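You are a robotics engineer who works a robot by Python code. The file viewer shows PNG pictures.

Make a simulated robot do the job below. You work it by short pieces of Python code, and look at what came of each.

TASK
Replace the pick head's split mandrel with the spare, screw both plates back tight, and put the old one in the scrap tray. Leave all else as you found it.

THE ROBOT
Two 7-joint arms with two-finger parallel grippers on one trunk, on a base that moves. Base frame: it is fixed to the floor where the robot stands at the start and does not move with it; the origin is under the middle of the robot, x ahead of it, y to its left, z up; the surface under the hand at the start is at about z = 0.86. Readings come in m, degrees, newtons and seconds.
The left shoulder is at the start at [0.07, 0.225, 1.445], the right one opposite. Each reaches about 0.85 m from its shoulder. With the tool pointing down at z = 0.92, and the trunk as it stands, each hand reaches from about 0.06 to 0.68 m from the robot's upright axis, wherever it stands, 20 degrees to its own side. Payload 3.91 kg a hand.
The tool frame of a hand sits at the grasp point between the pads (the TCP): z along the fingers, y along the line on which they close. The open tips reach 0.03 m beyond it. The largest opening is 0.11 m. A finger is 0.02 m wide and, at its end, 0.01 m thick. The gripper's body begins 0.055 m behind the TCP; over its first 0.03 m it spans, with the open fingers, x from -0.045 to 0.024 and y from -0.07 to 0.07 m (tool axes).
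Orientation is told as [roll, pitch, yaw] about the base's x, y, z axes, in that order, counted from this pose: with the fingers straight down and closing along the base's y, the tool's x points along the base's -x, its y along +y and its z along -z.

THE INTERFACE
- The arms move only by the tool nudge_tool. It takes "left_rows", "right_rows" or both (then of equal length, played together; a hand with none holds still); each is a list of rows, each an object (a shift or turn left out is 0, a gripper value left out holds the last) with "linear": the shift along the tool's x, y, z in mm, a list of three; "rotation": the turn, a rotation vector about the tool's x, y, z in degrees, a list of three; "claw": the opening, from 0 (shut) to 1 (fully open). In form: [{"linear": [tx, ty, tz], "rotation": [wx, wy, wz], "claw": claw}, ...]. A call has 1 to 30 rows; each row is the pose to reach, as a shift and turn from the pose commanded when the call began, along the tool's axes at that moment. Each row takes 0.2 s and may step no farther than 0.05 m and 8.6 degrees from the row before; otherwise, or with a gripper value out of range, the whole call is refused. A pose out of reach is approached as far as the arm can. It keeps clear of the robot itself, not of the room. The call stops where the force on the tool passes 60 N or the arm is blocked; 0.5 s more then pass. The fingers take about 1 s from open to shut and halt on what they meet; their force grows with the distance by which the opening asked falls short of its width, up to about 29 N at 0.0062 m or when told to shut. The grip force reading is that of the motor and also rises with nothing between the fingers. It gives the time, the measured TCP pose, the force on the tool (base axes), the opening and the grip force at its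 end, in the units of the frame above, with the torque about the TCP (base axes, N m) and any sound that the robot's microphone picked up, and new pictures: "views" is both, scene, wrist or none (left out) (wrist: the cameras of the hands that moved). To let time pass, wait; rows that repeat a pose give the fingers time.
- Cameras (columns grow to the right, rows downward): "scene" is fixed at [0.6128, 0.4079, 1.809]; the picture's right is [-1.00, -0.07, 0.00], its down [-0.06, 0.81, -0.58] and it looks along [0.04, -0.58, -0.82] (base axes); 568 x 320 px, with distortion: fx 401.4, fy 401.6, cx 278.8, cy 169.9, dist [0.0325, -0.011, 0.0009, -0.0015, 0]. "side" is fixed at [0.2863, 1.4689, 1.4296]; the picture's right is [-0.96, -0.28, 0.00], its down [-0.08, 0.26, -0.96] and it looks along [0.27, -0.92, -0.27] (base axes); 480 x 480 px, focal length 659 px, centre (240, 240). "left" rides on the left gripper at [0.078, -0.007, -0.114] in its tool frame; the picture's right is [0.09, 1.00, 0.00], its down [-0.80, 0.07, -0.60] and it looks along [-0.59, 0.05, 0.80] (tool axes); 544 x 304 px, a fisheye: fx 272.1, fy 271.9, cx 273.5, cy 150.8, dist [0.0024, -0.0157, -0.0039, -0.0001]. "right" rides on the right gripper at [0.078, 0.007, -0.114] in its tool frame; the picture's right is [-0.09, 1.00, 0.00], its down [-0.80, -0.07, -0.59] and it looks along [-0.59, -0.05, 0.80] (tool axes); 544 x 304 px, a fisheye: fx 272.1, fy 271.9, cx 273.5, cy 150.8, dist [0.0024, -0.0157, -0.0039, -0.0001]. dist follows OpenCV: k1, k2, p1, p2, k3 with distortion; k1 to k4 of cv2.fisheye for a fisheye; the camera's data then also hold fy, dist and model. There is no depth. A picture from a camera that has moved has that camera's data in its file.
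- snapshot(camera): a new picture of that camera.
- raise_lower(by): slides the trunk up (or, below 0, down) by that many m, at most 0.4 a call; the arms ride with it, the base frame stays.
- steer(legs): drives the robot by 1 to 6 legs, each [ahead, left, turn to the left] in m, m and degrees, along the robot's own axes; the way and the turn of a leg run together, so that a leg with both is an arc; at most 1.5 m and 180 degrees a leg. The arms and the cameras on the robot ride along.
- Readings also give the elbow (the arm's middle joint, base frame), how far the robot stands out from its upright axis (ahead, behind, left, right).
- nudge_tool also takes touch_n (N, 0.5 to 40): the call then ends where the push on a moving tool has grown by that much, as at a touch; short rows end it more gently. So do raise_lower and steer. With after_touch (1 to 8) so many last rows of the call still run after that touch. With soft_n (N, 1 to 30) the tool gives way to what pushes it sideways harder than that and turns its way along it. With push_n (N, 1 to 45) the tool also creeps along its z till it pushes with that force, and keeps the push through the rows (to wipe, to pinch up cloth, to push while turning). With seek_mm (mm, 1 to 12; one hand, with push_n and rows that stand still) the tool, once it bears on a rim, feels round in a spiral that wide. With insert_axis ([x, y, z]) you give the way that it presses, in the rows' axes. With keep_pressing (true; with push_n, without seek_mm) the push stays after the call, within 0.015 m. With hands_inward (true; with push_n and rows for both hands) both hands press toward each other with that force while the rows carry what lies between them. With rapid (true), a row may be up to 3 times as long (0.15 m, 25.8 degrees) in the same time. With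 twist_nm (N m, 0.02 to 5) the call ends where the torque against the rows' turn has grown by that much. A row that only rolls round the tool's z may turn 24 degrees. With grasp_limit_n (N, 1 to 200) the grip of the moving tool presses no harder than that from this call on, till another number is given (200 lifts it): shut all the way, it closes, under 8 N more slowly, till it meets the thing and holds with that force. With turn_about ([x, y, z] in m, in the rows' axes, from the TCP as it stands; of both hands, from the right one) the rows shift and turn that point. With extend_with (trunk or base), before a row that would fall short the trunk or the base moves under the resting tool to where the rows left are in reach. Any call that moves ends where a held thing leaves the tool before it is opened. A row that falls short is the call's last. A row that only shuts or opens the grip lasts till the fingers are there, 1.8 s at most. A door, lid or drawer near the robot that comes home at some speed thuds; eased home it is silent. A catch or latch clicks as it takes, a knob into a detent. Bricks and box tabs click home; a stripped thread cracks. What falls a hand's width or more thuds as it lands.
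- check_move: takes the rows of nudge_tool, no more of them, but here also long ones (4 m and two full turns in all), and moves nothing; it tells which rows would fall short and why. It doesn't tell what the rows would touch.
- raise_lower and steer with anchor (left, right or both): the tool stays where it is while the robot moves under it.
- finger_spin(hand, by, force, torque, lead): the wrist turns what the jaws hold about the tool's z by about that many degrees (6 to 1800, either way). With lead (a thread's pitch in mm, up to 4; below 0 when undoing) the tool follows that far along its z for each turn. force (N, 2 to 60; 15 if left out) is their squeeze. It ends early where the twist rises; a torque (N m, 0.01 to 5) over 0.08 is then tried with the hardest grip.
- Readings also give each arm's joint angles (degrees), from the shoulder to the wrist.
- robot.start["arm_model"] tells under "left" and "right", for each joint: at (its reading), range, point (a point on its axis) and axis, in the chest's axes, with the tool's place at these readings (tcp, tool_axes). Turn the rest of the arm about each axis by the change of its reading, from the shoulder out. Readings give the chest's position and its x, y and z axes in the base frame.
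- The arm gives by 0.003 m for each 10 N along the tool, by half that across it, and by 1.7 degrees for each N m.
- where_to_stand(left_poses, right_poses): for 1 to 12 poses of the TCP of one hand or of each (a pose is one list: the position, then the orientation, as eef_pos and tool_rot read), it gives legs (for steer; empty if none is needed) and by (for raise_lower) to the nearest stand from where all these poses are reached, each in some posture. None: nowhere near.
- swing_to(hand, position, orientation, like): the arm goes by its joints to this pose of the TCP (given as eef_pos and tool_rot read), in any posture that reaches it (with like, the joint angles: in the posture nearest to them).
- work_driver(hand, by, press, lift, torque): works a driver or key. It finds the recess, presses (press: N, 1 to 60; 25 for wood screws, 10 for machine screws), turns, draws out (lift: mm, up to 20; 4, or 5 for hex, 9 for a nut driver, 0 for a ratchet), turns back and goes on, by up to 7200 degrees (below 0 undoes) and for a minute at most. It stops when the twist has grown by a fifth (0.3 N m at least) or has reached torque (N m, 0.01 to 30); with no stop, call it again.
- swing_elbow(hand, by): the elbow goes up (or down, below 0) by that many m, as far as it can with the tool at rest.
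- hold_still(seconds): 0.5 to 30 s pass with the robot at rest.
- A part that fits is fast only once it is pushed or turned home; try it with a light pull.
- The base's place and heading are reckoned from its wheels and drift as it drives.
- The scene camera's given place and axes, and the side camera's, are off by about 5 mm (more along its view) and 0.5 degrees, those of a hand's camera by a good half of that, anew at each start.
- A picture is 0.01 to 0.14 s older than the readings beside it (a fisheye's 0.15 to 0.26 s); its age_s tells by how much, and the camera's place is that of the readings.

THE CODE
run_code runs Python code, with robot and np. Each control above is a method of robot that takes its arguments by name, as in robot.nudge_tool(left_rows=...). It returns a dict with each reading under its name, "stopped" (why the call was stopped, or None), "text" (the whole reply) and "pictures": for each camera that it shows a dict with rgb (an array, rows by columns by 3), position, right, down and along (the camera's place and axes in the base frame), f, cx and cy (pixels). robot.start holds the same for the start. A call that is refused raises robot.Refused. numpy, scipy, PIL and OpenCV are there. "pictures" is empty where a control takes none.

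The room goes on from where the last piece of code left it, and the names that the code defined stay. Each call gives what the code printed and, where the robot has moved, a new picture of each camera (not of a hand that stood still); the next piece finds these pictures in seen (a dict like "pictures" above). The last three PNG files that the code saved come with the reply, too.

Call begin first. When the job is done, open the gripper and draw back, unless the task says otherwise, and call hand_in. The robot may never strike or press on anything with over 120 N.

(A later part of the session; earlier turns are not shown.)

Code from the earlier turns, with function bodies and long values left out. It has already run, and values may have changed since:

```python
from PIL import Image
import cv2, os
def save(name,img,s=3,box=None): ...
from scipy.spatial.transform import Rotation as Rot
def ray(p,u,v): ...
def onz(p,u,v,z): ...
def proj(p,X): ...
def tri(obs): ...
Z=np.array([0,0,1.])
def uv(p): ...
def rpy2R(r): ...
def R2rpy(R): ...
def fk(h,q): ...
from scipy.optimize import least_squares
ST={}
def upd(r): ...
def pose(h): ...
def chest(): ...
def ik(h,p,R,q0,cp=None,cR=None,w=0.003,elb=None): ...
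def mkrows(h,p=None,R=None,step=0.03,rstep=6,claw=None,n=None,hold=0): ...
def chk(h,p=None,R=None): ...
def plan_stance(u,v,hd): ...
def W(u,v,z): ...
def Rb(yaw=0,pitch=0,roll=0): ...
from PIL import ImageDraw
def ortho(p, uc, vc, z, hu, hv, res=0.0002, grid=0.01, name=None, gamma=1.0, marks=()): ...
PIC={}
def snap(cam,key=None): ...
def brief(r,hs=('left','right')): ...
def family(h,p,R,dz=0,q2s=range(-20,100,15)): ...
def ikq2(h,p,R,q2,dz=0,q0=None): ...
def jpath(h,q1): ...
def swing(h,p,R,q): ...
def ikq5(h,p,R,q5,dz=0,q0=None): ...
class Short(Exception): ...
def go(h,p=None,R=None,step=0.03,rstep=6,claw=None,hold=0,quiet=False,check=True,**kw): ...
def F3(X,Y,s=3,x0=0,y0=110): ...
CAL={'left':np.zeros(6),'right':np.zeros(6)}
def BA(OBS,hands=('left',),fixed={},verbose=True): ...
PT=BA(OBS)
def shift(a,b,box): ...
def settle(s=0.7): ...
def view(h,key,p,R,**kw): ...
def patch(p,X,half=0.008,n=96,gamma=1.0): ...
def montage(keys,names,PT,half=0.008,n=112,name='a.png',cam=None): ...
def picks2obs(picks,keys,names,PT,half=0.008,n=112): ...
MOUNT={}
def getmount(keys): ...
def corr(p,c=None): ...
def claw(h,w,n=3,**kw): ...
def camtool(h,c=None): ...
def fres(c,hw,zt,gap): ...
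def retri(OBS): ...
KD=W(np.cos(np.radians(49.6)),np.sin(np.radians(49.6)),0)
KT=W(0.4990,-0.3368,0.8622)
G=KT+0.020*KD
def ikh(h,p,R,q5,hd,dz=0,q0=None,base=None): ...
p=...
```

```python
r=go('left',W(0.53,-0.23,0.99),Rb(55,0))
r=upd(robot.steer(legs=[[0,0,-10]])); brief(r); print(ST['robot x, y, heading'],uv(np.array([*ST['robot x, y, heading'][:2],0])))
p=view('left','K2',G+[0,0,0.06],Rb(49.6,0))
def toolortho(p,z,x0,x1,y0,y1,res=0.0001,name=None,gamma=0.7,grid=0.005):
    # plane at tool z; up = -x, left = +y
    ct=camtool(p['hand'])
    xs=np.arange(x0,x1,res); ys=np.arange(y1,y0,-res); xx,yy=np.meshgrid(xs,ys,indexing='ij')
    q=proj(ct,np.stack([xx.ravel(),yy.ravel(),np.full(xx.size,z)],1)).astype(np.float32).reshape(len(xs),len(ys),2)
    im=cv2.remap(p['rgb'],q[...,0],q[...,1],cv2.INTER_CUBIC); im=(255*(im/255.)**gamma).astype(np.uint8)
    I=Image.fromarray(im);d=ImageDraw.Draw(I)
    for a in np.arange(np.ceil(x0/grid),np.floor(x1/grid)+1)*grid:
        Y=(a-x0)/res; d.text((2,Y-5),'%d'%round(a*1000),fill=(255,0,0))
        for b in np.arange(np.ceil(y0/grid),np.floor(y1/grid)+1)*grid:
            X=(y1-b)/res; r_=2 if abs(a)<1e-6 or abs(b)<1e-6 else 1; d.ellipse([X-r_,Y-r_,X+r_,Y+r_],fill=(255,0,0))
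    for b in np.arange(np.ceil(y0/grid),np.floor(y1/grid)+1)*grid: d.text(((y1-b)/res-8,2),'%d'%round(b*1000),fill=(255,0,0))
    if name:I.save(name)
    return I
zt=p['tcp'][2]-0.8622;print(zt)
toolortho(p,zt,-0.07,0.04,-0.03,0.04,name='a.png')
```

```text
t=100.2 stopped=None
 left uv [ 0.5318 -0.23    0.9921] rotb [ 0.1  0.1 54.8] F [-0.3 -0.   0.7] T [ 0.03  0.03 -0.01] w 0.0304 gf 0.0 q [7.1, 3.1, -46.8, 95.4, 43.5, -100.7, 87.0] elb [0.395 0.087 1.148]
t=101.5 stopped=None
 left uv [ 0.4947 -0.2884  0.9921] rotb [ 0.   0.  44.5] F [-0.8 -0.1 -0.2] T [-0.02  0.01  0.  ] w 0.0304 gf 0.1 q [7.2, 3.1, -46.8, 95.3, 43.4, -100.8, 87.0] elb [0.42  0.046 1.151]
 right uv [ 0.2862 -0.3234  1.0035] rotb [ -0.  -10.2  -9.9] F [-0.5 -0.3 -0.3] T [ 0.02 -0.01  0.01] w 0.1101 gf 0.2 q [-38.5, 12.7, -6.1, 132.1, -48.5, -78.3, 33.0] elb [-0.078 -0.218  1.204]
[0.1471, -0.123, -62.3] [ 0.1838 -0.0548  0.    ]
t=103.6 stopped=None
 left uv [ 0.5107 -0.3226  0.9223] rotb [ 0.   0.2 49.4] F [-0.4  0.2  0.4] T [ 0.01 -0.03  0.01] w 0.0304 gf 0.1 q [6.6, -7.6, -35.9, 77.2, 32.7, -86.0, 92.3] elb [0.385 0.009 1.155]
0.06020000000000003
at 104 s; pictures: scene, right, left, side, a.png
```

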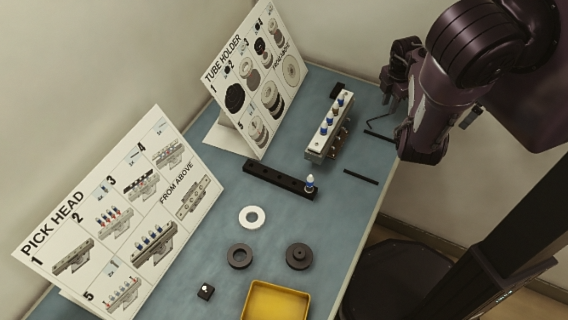

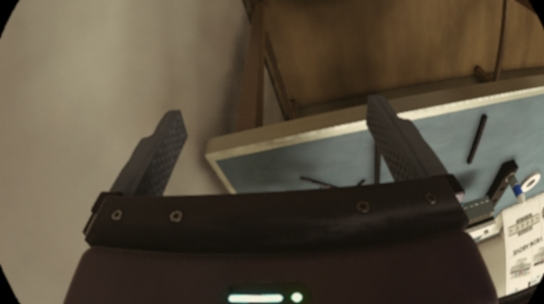

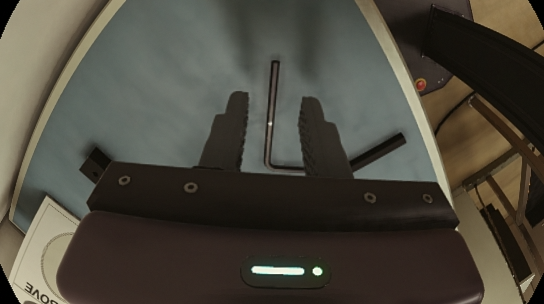

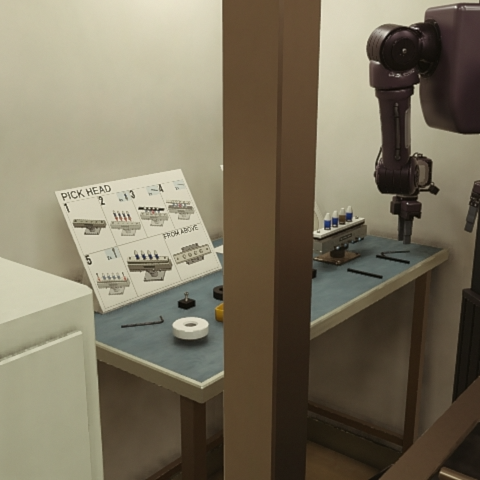

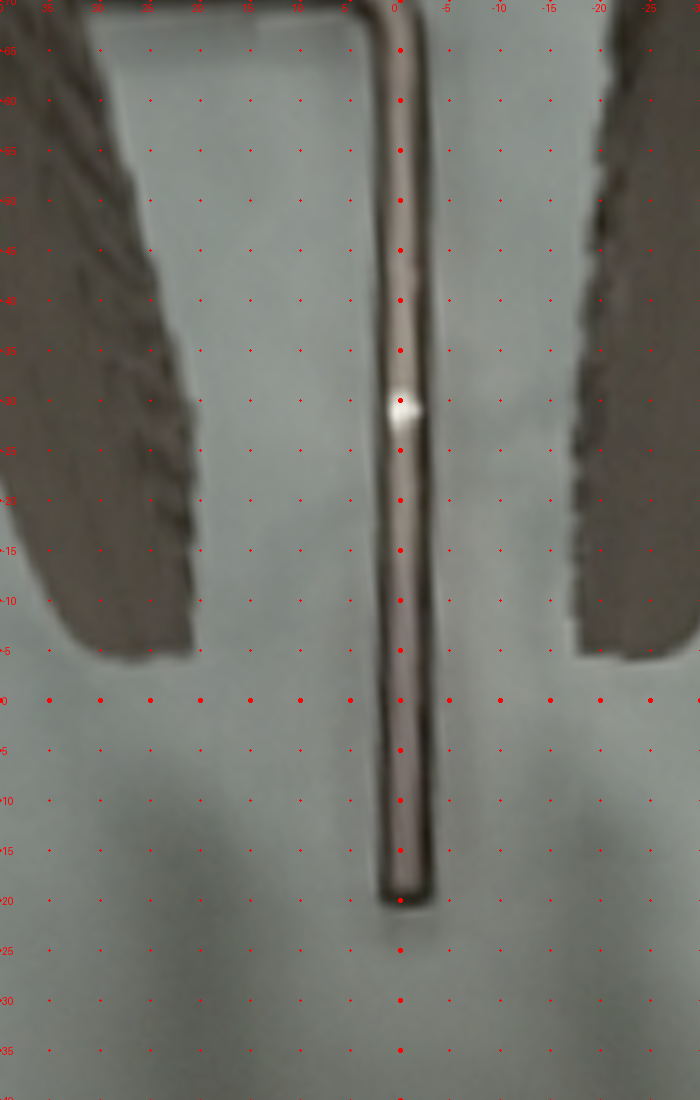

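```python
def nud(h,lin=(0,0,0),rot=(0,0,0),n=1,hold=0,claw=None,quiet=False,**kw):
    rows=[]
    for i in list(range(1,n+1))+[n]*hold:
        row={'linear':[float(a)*i/n for a in lin],'rotation':[float(a)*i/n for a in rot]}
        if claw is not None: row['claw']=float(claw)
        rows.append(row)
    r=upd(robot.nudge_tool(**{h+'_rows':rows},**kw))
    if not quiet: brief(r,[h])
    return r
nud('left',(0,-0.4,24),n=3)
r=nud('left',(0,0,12),n=24,touch_n=3)
r=settle();brief(r,['left'])
```

```text
t=105.6 stopped=None
 left uv [ 0.5117 -0.3228  0.8968] rotb [ 0.   0.2 49.4] F [0.3 0.5 0.5] T [-0.02 -0.04  0.02] w 0.0304 gf 0.1 q [6.3, -8.1, -33.2, 73.1, 22.7, -81.8, 99.8] elb [0.386 0.002 1.154]
t=109.9 stopped=stopped in row 19 (left hand): the force on the tool changed by as much as was asked; the commanded pose now lies on the row's line, as far along as the tool got
 left uv [ 0.5142 -0.3225  0.8908] rotb [ 0.   0.2 49.4] F [0.3 0.1 0.2] T [ 0.01  0.02 -0.03] w 0.0304 gf 0.1 q [6.6, -7.6, -32.6, 72.2, 18.0, -81.1, 103.8] elb [0.386 0.005 1.153]
  >> stopped in row 19 (left hand): the force on the tool changed by as much as was asked; the commanded pose now lies on the row's line, as far along as the tool got
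t=110.6 stopped=None
 left uv [ 0.5142 -0.3224  0.8909] rotb [ 0.   0.2 49.4] F [ 0.1  0.4 -0.2] T [ 0.   -0.05  0.01] w 0.0304 gf 0.0 q [6.6, -7.6, -32.6, 72.2, 18.0, -81.1, 103.8] elb [0.384 0.008 1.152]
at 111 s; pictures: scene, left, side
```

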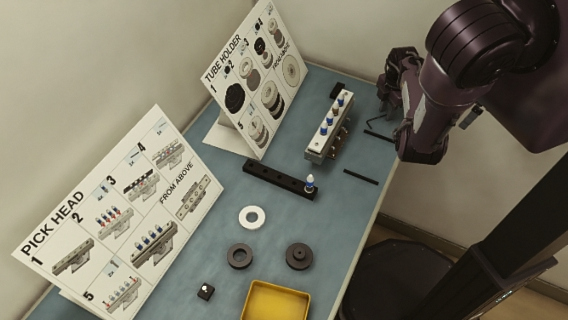

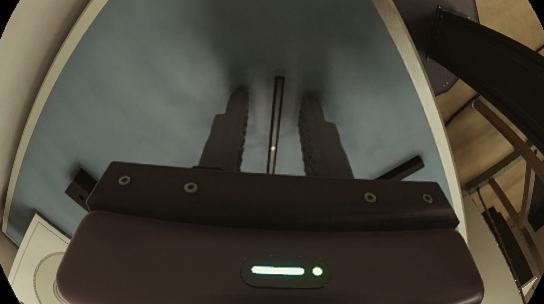

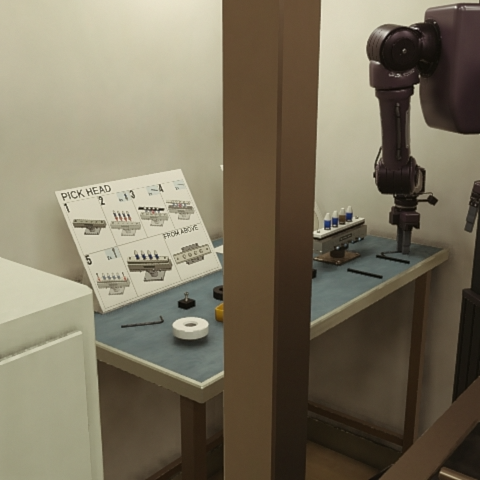

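```python
p=snap('left','K3'); toolortho(p,0.028,-0.045,0.04,-0.025,0.025,name='a.png')
nud('left',(0,0,-0.3),n=1,quiet=True)
claw('left',0.010,quiet=True) if False else claw('left',0.010)
r=claw('left',0.0,n=3); r=settle(); brief(r,['left'])
p=snap('left','K4'); toolortho(p,0.028,-0.045,0.04,-0.025,0.025,name='b.png')
KEY_PICK=pose('left')
```

```text
t=114.3 stopped=None
 left uv [ 0.5129 -0.3218  0.8904] rotb [ 0.1  0.1 49.4] F [-0.2 -0.4  0.2] T [0.01 0.02 0.  ] w 0.0044 gf 28.9 q [6.6, -7.6, -32.7, 72.3, 18.1, -81.4, 103.8] elb [0.384 0.008 1.152]
at 114 s; pictures: scene, left, side, a.png, b.png
```

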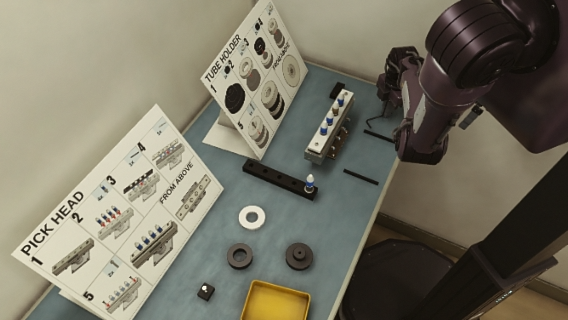

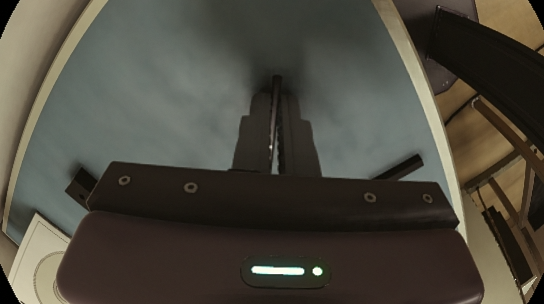

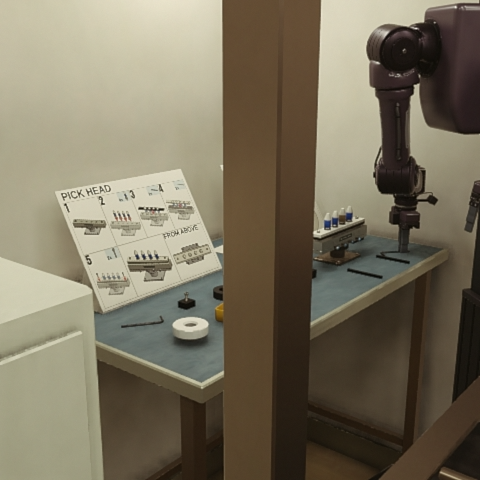

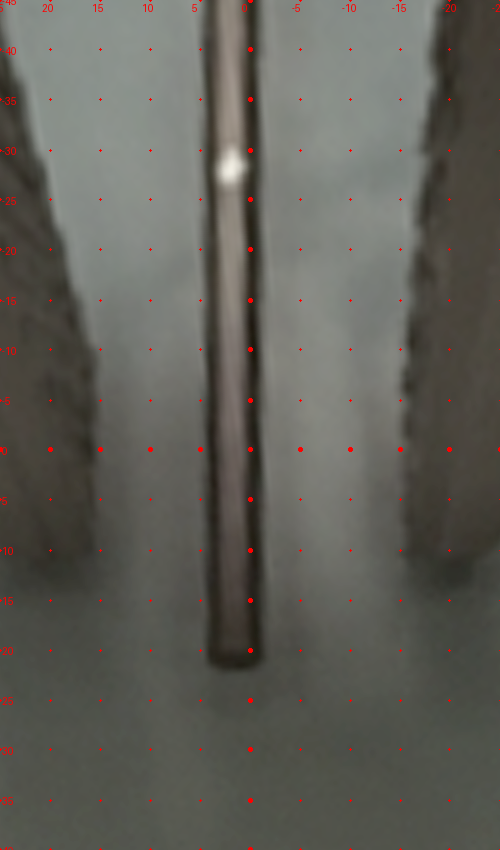

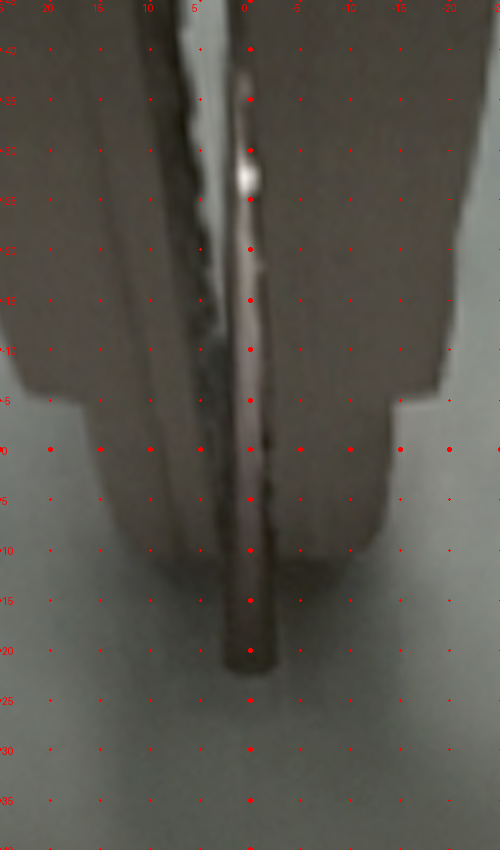

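```python
nud('left',(0,0,-15),n=3,quiet=True)
r=go('left',W(0.505,-0.30,0.935),None)
r=go('left',W(0.47,-0.17,0.935),Rb(30,0))
r=go('left',W(0.47,-0.17,0.935),Rb(-80,0))
r=go('left',W(0.47,-0.17,0.94),Rb(-175,0))
for hd in [-8]:
  for q5 in [-50,-20,0,20]:
    q,e,el=ikh('right',W(0.47,-0.20,1.0),Rb(15,-90)@Rot.from_euler('z',-90,degrees=True).as_matrix(),q5,hd,0,[-30,10,0,100,0,-50,-90]);
    x,y,h0=ST['robot x, y, heading'];c=np.array([x,y,0])
    print(np.round(q),round(e,3),uv(c+Rot.from_euler('z',hd-23.3-h0,degrees=True).apply(W(*el)-c)))
print(uv((Rb(15,-90)@Rot.from_euler('z',-90,degrees=True).as_matrix())[:,0]),uv((Rb(15,-90)@Rot.from_euler('z',-90,degrees=True).as_matrix())[:,1]))
```

```text
t=116.2 stopped=None
 left uv [ 0.5056 -0.3025  0.9323] rotb [ 0.1  0.1 49.4] F [-0.5  0.6  0.3] T [0.01 0.03 0.  ] w 0.0044 gf 29.0 q [3.4, -2.9, -36.1, 85.1, 20.8, -89.3, 103.7] elb [0.387 0.037 1.148]
t=118.2 stopped=None
 left uv [ 0.4693 -0.1644  0.9372] rotb [-0.1 -0.2 30.4] F [-0.7  0.3 -0.2] T [0.02 0.01 0.01] w 0.0044 gf 29.3 q [-19.4, 12.6, -32.7, 110.9, 15.2, -87.7, 88.9] elb [0.353 0.172 1.164]
t=122.4 stopped=None
 left uv [ 0.4682 -0.1743  0.9348] rotb [ -0.2   0.  -80.3] F [-0.2  0.   0.1] T [ 0.02 -0.   -0.01] w 0.0044 gf 29.0 q [-18.0, 8.4, -21.6, 108.3, -34.0, -88.2, 15.7] elb [0.345 0.154 1.154]
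t=126.1 stopped=None
 left uv [ 0.4719 -0.1679  0.9398] rotb [  -0.1   -0.1 -174.7] F [ 1.  -0.5  0. ] T [-0.02  0.    0.01] w 0.0044 gf 29.0 q [-14.6, 3.5, -14.2, 105.0, -70.4, -90.2, -50.7] elb [0.346 0.124 1.151]
[ -45.  -15.   14.   98.  -50.   27. -119.] 0.0 [ 0.04   -0.1853  1.2234]
[ -47.    4.   -6.  101.  -20.   34. -103.] 0.0 [ 0.0116 -0.2734  1.2265]
[-45.  15. -18. 101.   0.  36. -92.] 0.0 [ 0.0171 -0.3295  1.226 ]
[-40.  26. -31. 101.  20.  34. -81.] 0.0 [ 0.0403 -0.3808  1.2227]
[ 0.2588 -0.9659 -0.    ] [-0.  0. -1.]
at 126 s; pictures: scene, left, side
```

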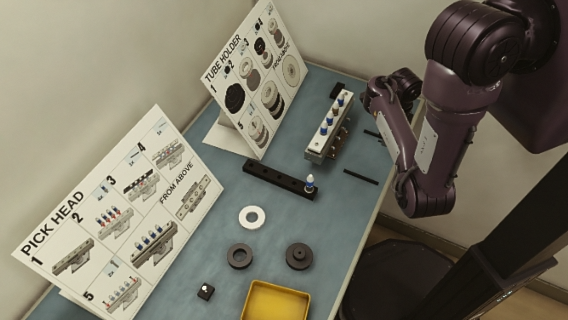

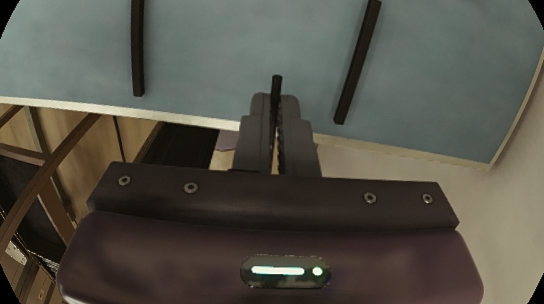

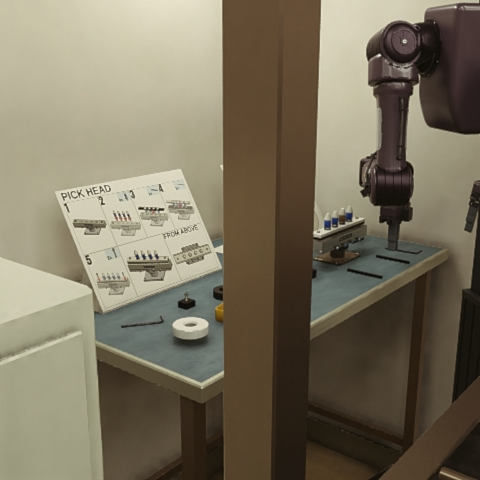

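```python
r=go('left',W(0.48,-0.17,1.02),Rb(-175,0))
r=upd(robot.steer(legs=[[0,0,31]])); brief(r); print(ST['robot x, y, heading'],uv(np.array([*ST['robot x, y, heading'][:2],0])))
```

```text
t=128.1 stopped=None
 left uv [ 0.4752 -0.1714  1.0208] rotb [   0.2    0.  -175.3] F [-0.4  0.6 -0.5] T [ 0.03 -0.03  0.01] w 0.0044 gf 29.3 q [-21.4, 3.5, -20.5, 122.7, -20.9, -101.8, -95.3] elb [0.314 0.146 1.159]
t=130.1 stopped=None
 left uv [ 0.495  -0.0032  1.0224] rotb [   0.2    0.  -144. ] F [-0.8 -0.  -0.7] T [ 0.01 -0.01  0.02] w 0.0044 gf 28.6 q [-21.4, 3.5, -20.4, 122.7, -21.0, -101.9, -95.4] elb [0.192 0.18  1.158]
 right uv [ 0.4107 -0.2302  1.0029] rotb [  0.  -10.2  21.2] F [ 0.8  0.2 -0.5] T [ 0.01 -0.03  0.04] w 0.1101 gf 0.1 q [-38.4, 12.5, -6.0, 132.0, -48.6, -78.4, 32.8] elb [ 0.049 -0.325  1.205]
[0.1468, -0.1192, -31.2] [ 0.182  -0.0514  0.    ]
at 130 s; pictures: scene, right, left, side
```

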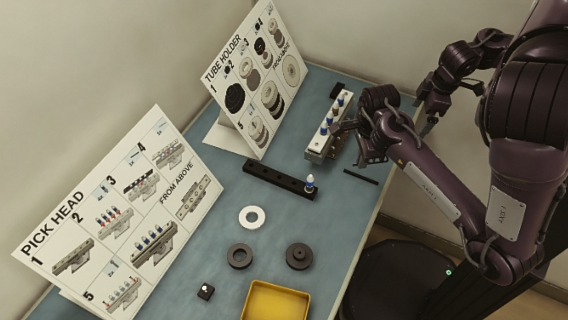

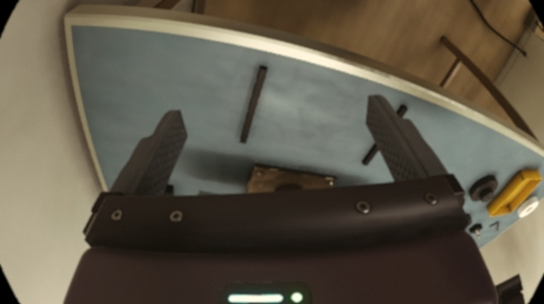

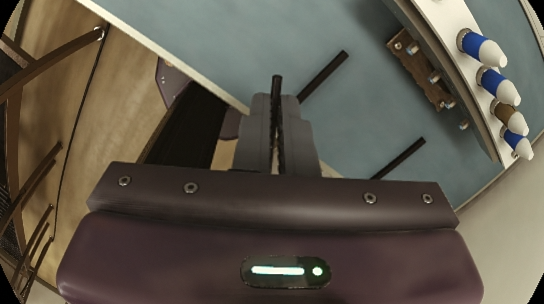

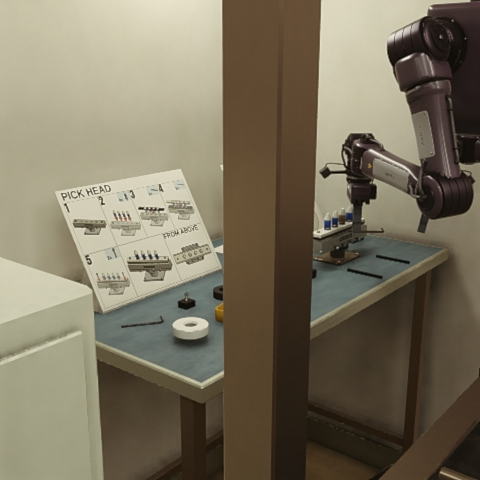

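```python
r=go('right',W(0.44,-0.23,1.0),Rb(70,-5))
view('right','R1',W(0.60,-0.22,1.05),Rb(60,0))
view('right','R2',W(0.63,-0.25,1.045),Rb(95,0))
view('right','R3',W(0.63,-0.22,1.05),Rb(140,0))
view('right','R4',W(0.58,-0.21,1.04),Rb(50,-15))
RK=['R1','R2','R3','R4']
MOUNT['right']=getmount(RK);print(MOUNT['right'])
montage(RK,['sA','sB','m1','m2','m3','m4','cFL','cNL','cFR','cNR'],PT,half=0.012,n=144)
```

```text
t=133.2 stopped=None
 right uv [ 0.4398 -0.2307  1.0003] rotb [ 0.2 -5.1 69.9] F [ 0.4 -0.1 -0.3] T [-0.01  0.03  0.01] w 0.1101 gf 0.1 q [-32.8, -6.7, -2.2, 126.2, -35.4, -93.1, -44.2] elb [ 0.082 -0.23   1.182]
t=135.6 stopped=None
 right uv [ 0.5977 -0.2178  1.0468] rotb [-0.5  0.2 59.9] F [ 1.1  0.5 -1. ] T [ 0.03 -0.04 -0.01] w 0.1101 gf 0.1 q [1.0, -8.1, -8.5, 105.1, -26.3, -108.7, -34.0] elb [ 0.251 -0.245  1.152]
t=138.1 stopped=None
 right uv [ 0.6318 -0.2518  1.0483] rotb [ 0.  -0.4 95. ] F [-0.6 -0.2 -0.2] T [-0.    0.01 -0.02] w 0.1101 gf 0.0 q [7.4, -8.8, -2.3, 98.8, -26.2, -108.4, -74.4] elb [ 0.287 -0.247  1.152]
t=140.7 stopped=None
 right uv [ 0.6297 -0.2214  1.0491] rotb [  0.2   0.2 140. ] F [ 0.1 -0.7 -0.3] T [0. 0. 0.] w 0.1101 gf 0.0 q [7.0, -8.4, -8.0, 98.7, -24.5, -108.3, -115.6] elb [ 0.283 -0.246  1.154]
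t=145.6 stopped=None
 right uv [ 0.5804 -0.2087  1.0407] rotb [  0.2 -15.4  50. ] F [ 0.  -0.3  0. ] T [ 0.   -0.03  0.01] w 0.1101 gf 0.1 q [-10.5, -8.5, -12.0, 114.4, 12.2, -95.6, -60.5] elb [ 0.193 -0.232  1.15 ]
(array([ 0.0784,  0.0075, -0.1139]), array([[-0.0899, -0.8006, -0.5924],
       [ 0.996 , -0.0717, -0.0543],
       [ 0.001 , -0.5949,  0.8038]]))
at 146 s; pictures: scene, right, side, a.png
```

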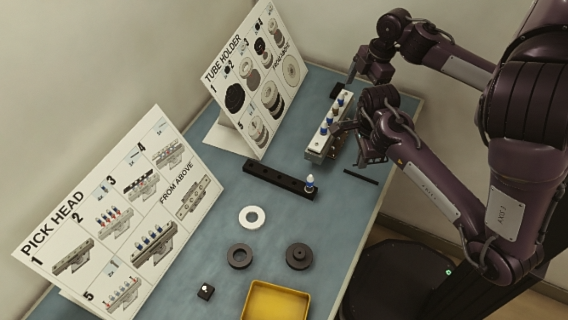

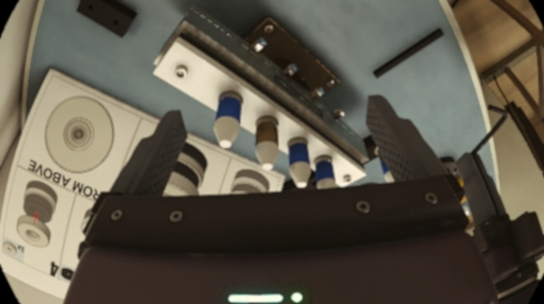

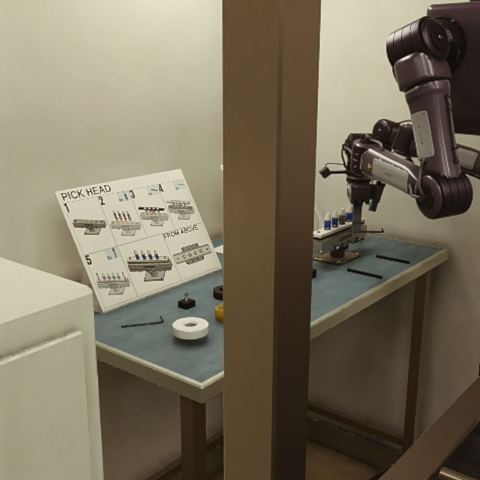

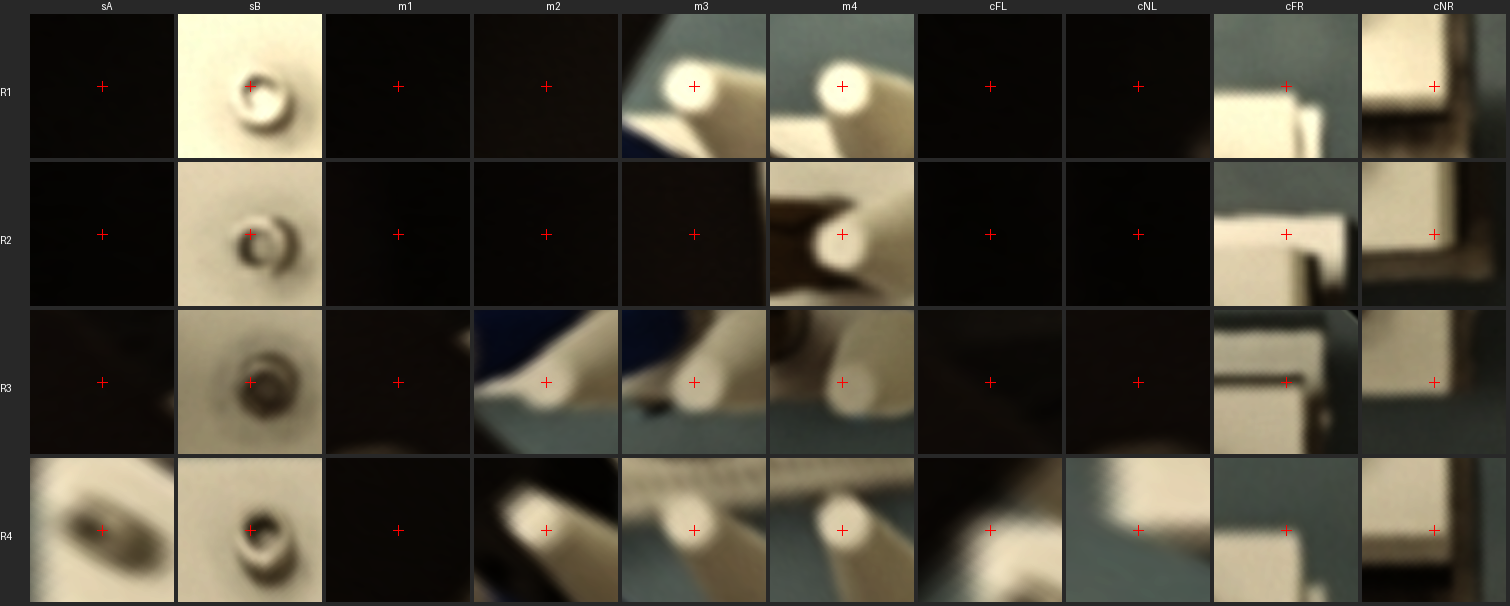

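```python
NM2=['sA','sB','m1','m2','m3','m4','cFL','cNL','cFR','cNR']
OR=picks2obs({'R1':dict(sB=(261,98),m3=(690,86),m4=(844,87),cFR=(1294,96),cNR=(1445,97)),
'R2':dict(sB=(261,245),m4=(839,244),cFR=(1292,248),cNR=(1441,247)),
'R3':dict(sB=(266,390),m2=(546,383),m3=(698,386),m4=(851,389),cFR=(1301,390),cNR=(1449,393)),
'R4':dict(sB=(261,535),m2=(533,519),m3=(688,520),m4=(843,522),cFR=(1297,534),cNR=(1448,536),cNL=(1112,520))},RK,NM2,PT,0.012,144)
r=go('right',W(0.46,-0.23,1.01),Rb(70,-10))
FR={}
for w in [0.11,0.07,0.03]:
    claw('right',w);r=settle();FR[w]=(r['right_grip_width'],snap('right'));print(r['right_grip_width'])
I=np.vstack([FR[w][1]['rgb'][::-1,::-1][125:235,150:390] for w in [0.11,0.07,0.03]])
save('a.png',(255*(I/255.)**0.6).astype(np.uint8),5)
```

```text
t=147.8 stopped=None
 right uv [ 0.4569 -0.2318  1.0106] rotb [-0.2 -9.7 69.9] F [-0.1 -0.5  0.6] T [-0.    0.01  0.03] w 0.1101 gf 0.1 q [-32.0, -4.2, -10.1, 127.3, 5.9, -92.8, -77.4] elb [ 0.083 -0.244  1.182]
0.1101
0.0701
0.0298
at 154 s; pictures: scene, right, side, a.png
```

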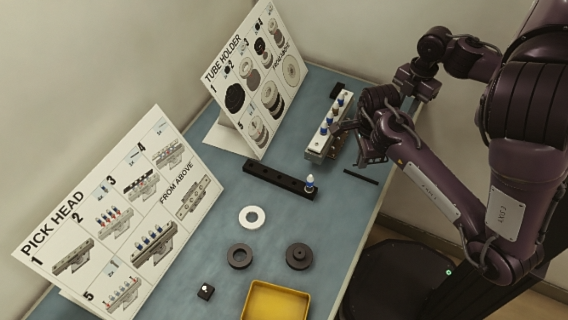

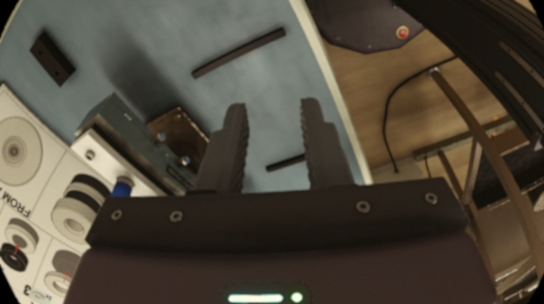

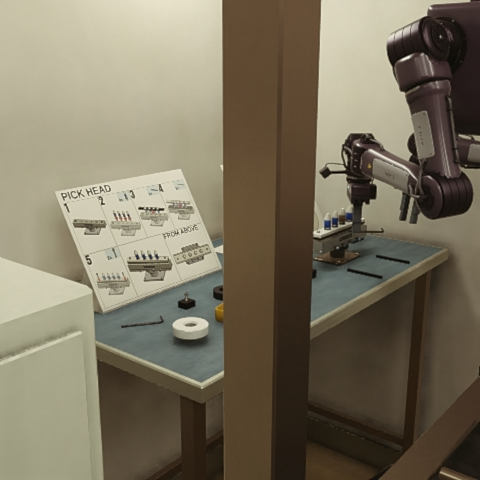

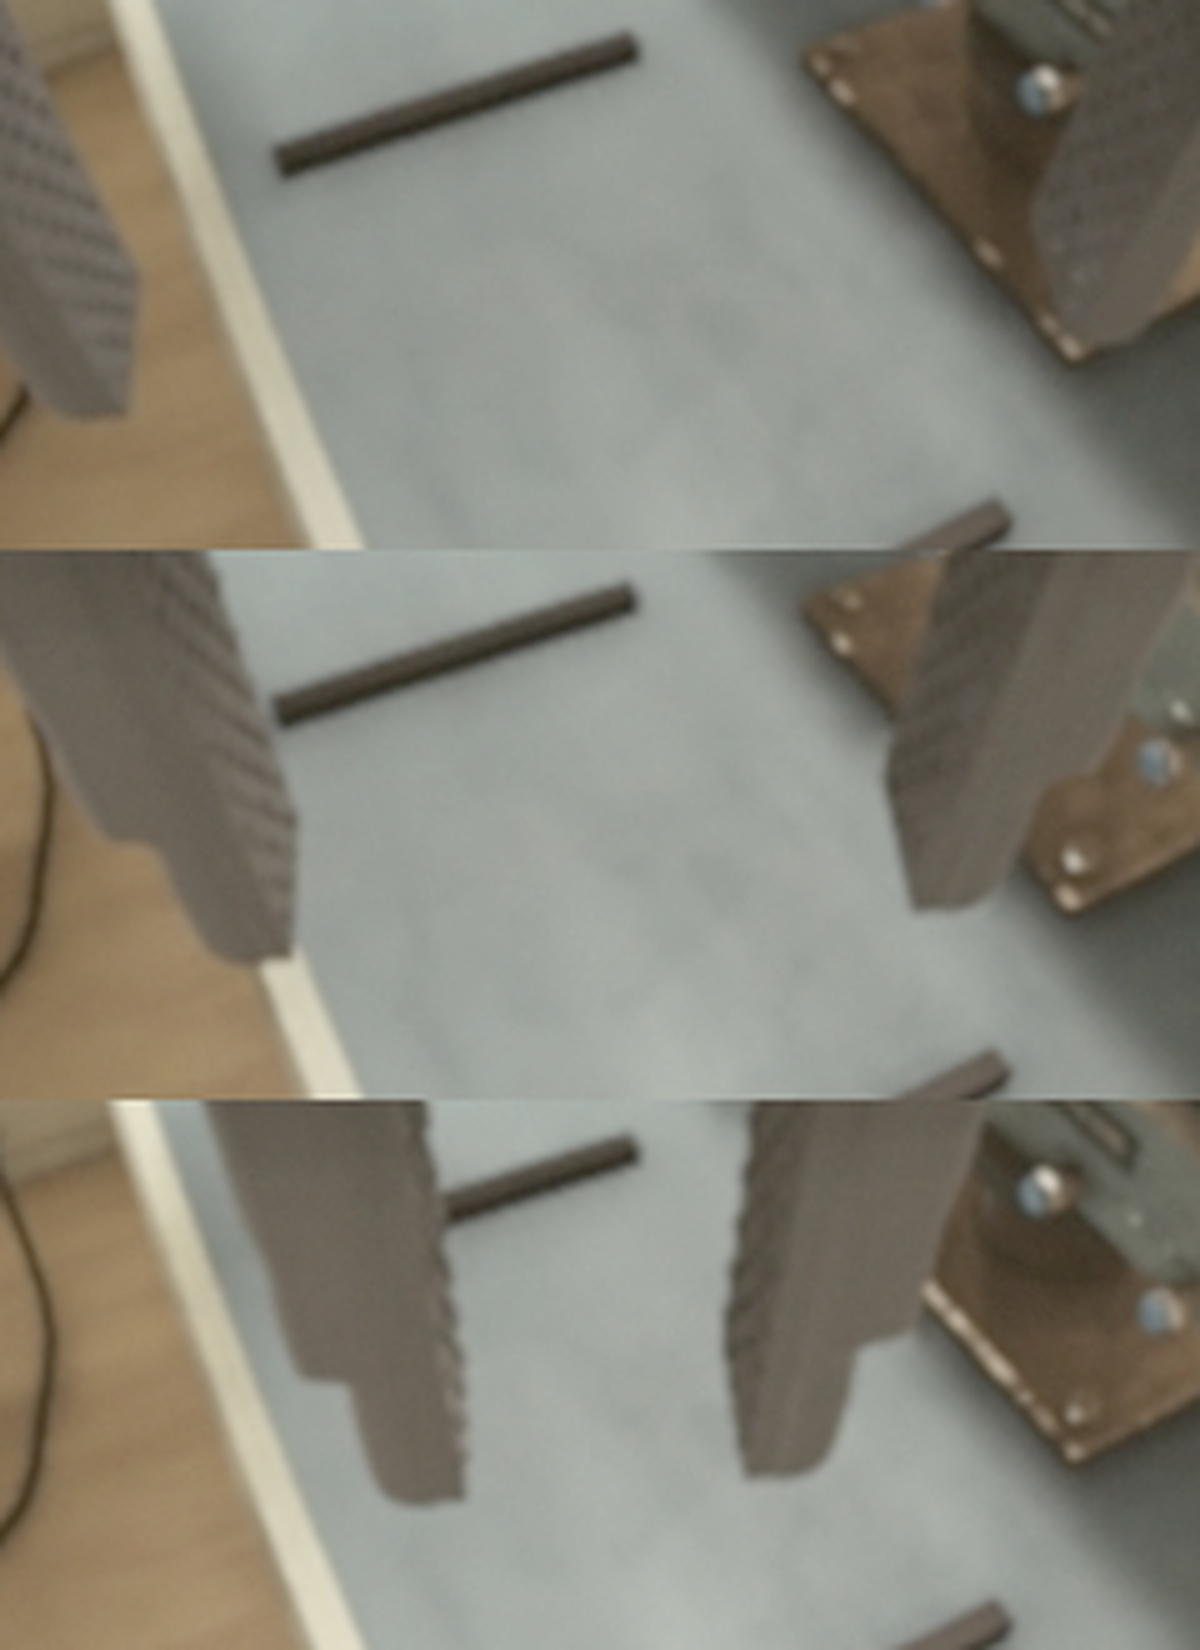

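```python
FOR=[(0.055,1,(128,415)),(0.055,-1,(140,272)),(0.035,1,(292,408)),(0.035,-1,(297,272)),(-0.035,1,(914,361)),(-0.035,-1,(885,228)),(0.0149,1,(466,399)),(-0.0149,1,(745,377)),(-0.0149,-1,(724,245))]
FOR=[(y,s,F3(*xy,5,150,125)) for y,s,xy in FOR]
def xf(P3,t):
    c=W(0.63,-0.14,0); return c+Rot.from_euler('z',t[2]).apply(P3-c)+W(t[0],t[1],0)
def res(x):
    c=x[:6];out=[]
    ct=camtool('right',c)
    out+= [proj(ct,np.array([s*0.009,y+np.sign(y)*0.0008,0.03]))[0]-px for y,s,px in FOR]
    for k,d in OR.items():
        out.append((proj(corr(PIC[k],c),xf(np.array([PT[n] for n in d]),x[6:]))-np.array(list(d.values()))).ravel())
    out+=[c[:3]/0.003*0.5,c[3:]/np.radians(0.3)*0.5]
    return np.concatenate(out)
s=least_squares(res,np.zeros(9),x_scale=0.001,loss='soft_l1');CAL['right']=s.x[:6]
print(s.x[:3]*1000,np.degrees(s.x[3:6]),s.x[6:8]*1000,np.degrees(s.x[8]),np.round(s.fun,1))
OFF=s.x[6:].copy()
RH=Rb(15,-90)@Rot.from_euler('z',-90,degrees=True).as_matrix()
def predict(h,p,R,n=6,q5=None):
    p0,Rc=pose(h);w=Rot.from_matrix(Rc.T@R).as_rotvec();q=np.array(ST[h+'_joint angles'])
    for s in np.linspace(0,1,n+1)[1:]:
        q,e,pts=ik(h,p0+(p-p0)*s,Rc@Rot.from_rotvec(w*s).as_matrix(),q)
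        print('  ',np.round(q),round(e,3),'elb',np.round(uv(pts[3]),3),'wr',np.round(uv(pts[5]),3))
predict('right',W(0.44,-0.22,1.0),RH)
chk('right',W(0.44,-0.22,1.0),RH)
```

```text
[-1.5388  0.5457  3.9273] [0.4314 0.038  0.0585] [ 0.0588 -1.3402] -0.5802167674432396 [-0.1  0.1 -0.2 -2.1 -0.5  0.1 -0.2 -0.3  0.8  0.3  1.  -0.7 -0.5  0.3  0.6  0.2  0.6  0.1 -0.5  1.  -0.4  0.5 -0.2  0.2 -1.  -0.1  0.   0.4  0.1
  0.7 -0.7 -0.1 -0.8 -1.   0.4 -0.3  0.1  0.5 -0.2  0.5 -0.3  0.5 -0.5  0.5  0.7 -0.4  0.5  0.2 -0.  -0.1  0.2 -0.1  0.2 -0.4  0.1 -0.7 -0.4 -0.5
  0.6 -0.2  0.4 -0.2 -0.3  0.1  0.7  0.7  0.1  0.1]
   [-43.  -6.  -9. 131.   0. -72. -82.] 0.0 elb [ 0.038 -0.224  1.213] wr [ 0.397 -0.254  1.187]
   [-52.  -3.  -7. 132.  -7. -49. -81.] 0.0 elb [ 0.    -0.233  1.246] wr [ 0.351 -0.251  1.166]
   [-58.   0.  -6. 129.  -9. -25. -84.] 0.0 elb [-0.022 -0.247  1.27 ] wr [ 0.312 -0.252  1.134]
   [-60.   3.  -5. 122. -11.  -2. -88.] 0.0 elb [-0.028 -0.262  1.276] wr [ 0.282 -0.255  1.094]
   [-57.   6.  -5. 113. -13.  19. -92.] 0.0 elb [-0.022 -0.28   1.267] wr [ 0.263 -0.261  1.048]
   [-51.  10.  -7. 102. -14.  39. -98.] 0.0 elb [-0.003 -0.302  1.245] wr [ 0.257 -0.269  1.   ]
every row is in reach
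at 154 s; pictures: scene, side
```

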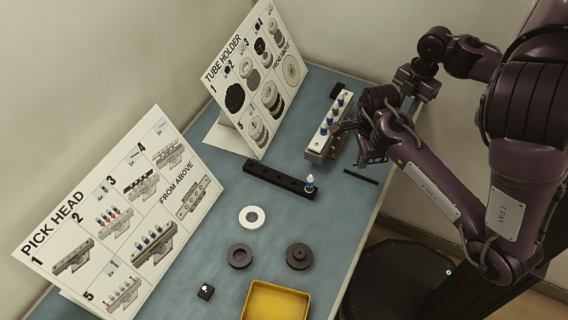

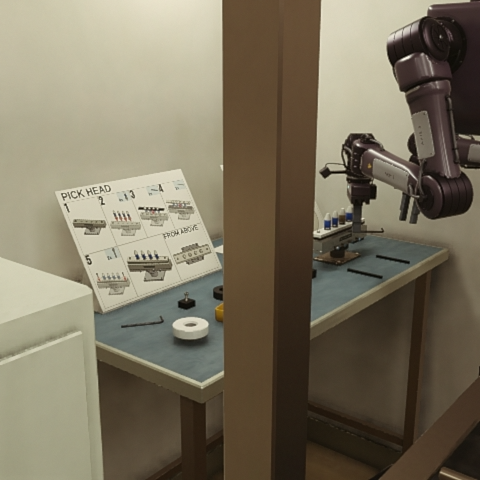

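```python
claw('right',0.04)
HP=W(0.42,-0.225,1.0)
p0,Rc=pose('right');w=Rot.from_matrix(Rc.T@RH).as_rotvec()
for s in [0.5,1.0]:
    r=go('right',p0+(HP-p0)*s,Rc@Rot.from_rotvec(w*s).as_matrix())
RL=Rb(-165,0)
LP=HP+RH[:,2]*0.125+Z*0.028;print(uv(LP))
r=go('left',W(0.54,-0.08,1.03),RL)
r=go('left',LP,RL); settle()
pr=snap('right','H1');pl=snap('left','H1l')
save('a.png',pr['rgb'][::-1,::-1],6,(150,110,400,260))
```

```text
t=157.5 stopped=None
 right uv [ 0.4416 -0.2276  1.0033] rotb [-46.2 -12.2  89.5] F [ 0.6  0.4 -0.8] T [-0.    0.01 -0.01] w 0.0403 gf 0.0 q [-60.2, -1.6, -5.1, 128.9, -10.1, -23.0, -85.3] elb [-0.021 -0.238  1.279]
t=159.7 stopped=None
 right uv [ 0.4179 -0.2258  1.0019] rotb [-89.8   0.2 105.1] F [ 0.1 -0.5 -0.6] T [-0.01 -0.01 -0.04] w 0.0403 gf 0.1 q [-55.0, 10.1, -5.5, 103.2, -15.5, 41.5, -99.4] elb [-0.016 -0.305  1.258]
[ 0.5407 -0.1926  1.028 ]
t=161.0 stopped=None
 left uv [ 0.542  -0.0802  1.0302] rotb [   0.1    0.1 -165.1] F [-0.3 -0.1  0.3] T [-0.04 -0.04 -0.01] w 0.0044 gf 29.2 q [-6.5, -5.0, -25.3, 108.5, -26.7, -106.1, -106.7] elb [0.262 0.126 1.149]
t=163.4 stopped=None
 left uv [ 0.5379 -0.1949  1.029 ] rotb [   0.    0. -165.] F [-0.9 -0.2  0.7] T [ 0.02 -0.01 -0.02] w 0.0044 gf 28.3 q [11.0, -6.8, -52.0, 91.0, 19.1, -103.8, -123.6] elb [0.345 0.101 1.156]
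at 164 s; pictures: scene, right, left, side, a.png
```

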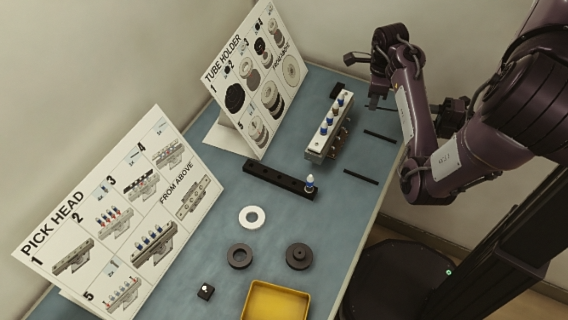

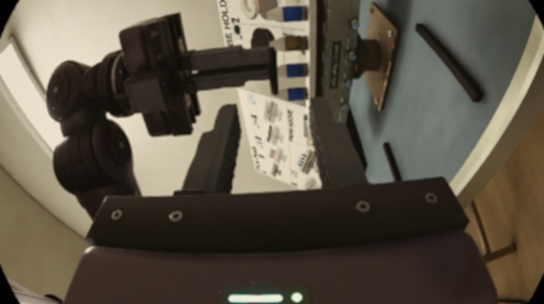

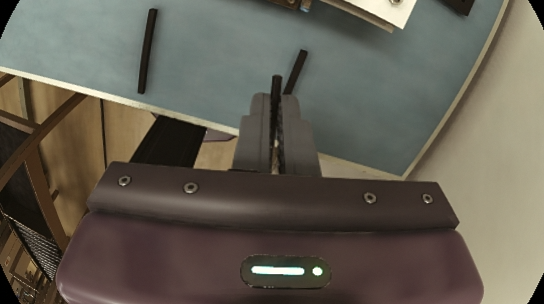

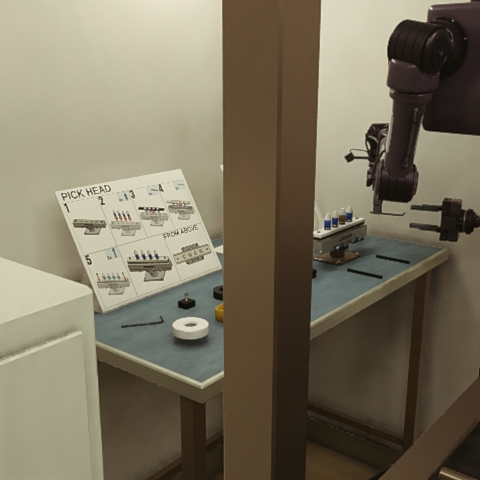

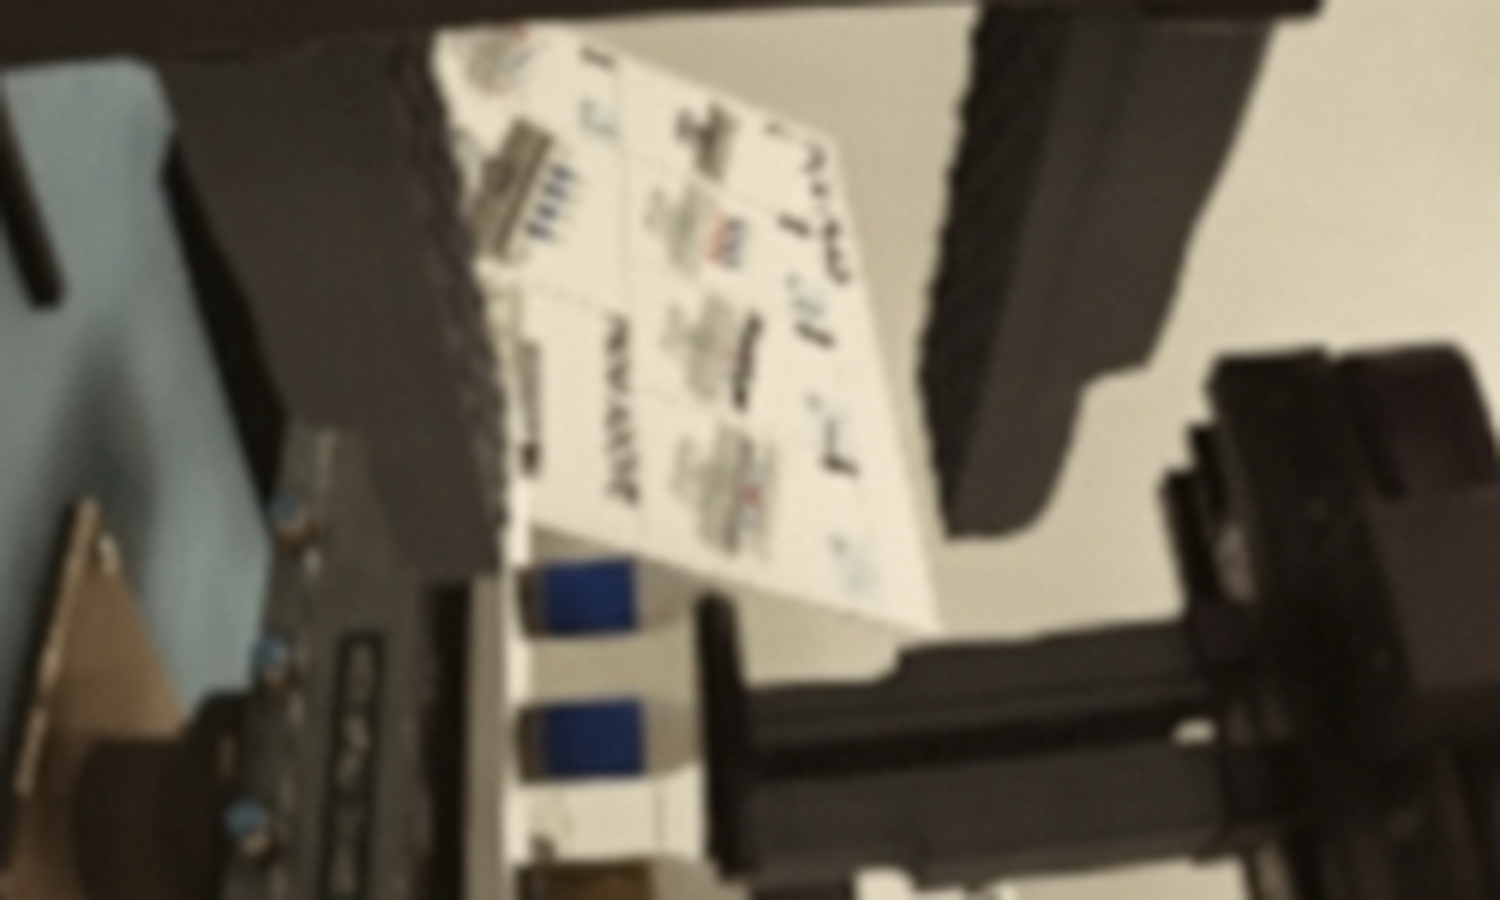

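```python
KEYL=np.array([[0.0215,0,0.028],[-0.0705,0,0.028],[-0.0705,0.032,0.028]])
def inW(h,X): p,R=pose(h); return np.atleast_2d(X)@R.T+p
def inT(h,X): p,R=pose(h); return (np.atleast_2d(X)-p)@R
def overlay(p,polys,box,s=8,name='a.png',flip=False,gamma=0.7,dots=False):
    x0,y0,x1,y1=box
    im=(255*(p['rgb']/255.)**gamma).astype(np.uint8)
    I=Image.fromarray(im).crop(box).resize(((x1-x0)*s,(y1-y0)*s),Image.BICUBIC);d=ImageDraw.Draw(I)
    for P3 in polys:
        P3=np.atleast_2d(P3)
        if len(P3)>1 and not dots:
            P3=np.vstack([np.linspace(a,b,12) for a,b in zip(P3[:-1],P3[1:])])
        q=(proj(corr(p),P3)+0.5-[x0,y0])*s
        for x,y in q: d.ellipse([x-1.5,y-1.5,x+1.5,y+1.5],fill=(255,0,0))
    if flip: I=I.rotate(180)
    I.save(name); return I
print(inT('right',inW('left',KEYL))*1000)
overlay(pr,[inW('left',KEYL)],(230,20,330,120),10,'a.png')
overlay(seen['side'],[inW('left',KEYL)],(355,170,475,260),10,'b.png')
overlay(seen['scene'],[inW('left',KEYL)],(345,70,445,150),10,'c.png')
```

```text
[[  1.2508   0.0445 145.1342]
 [  0.9296   0.525   53.136 ]
 [ 32.9293   0.6373  53.0249]]
at 164 s; pictures: a.png, b.png, c.png
```

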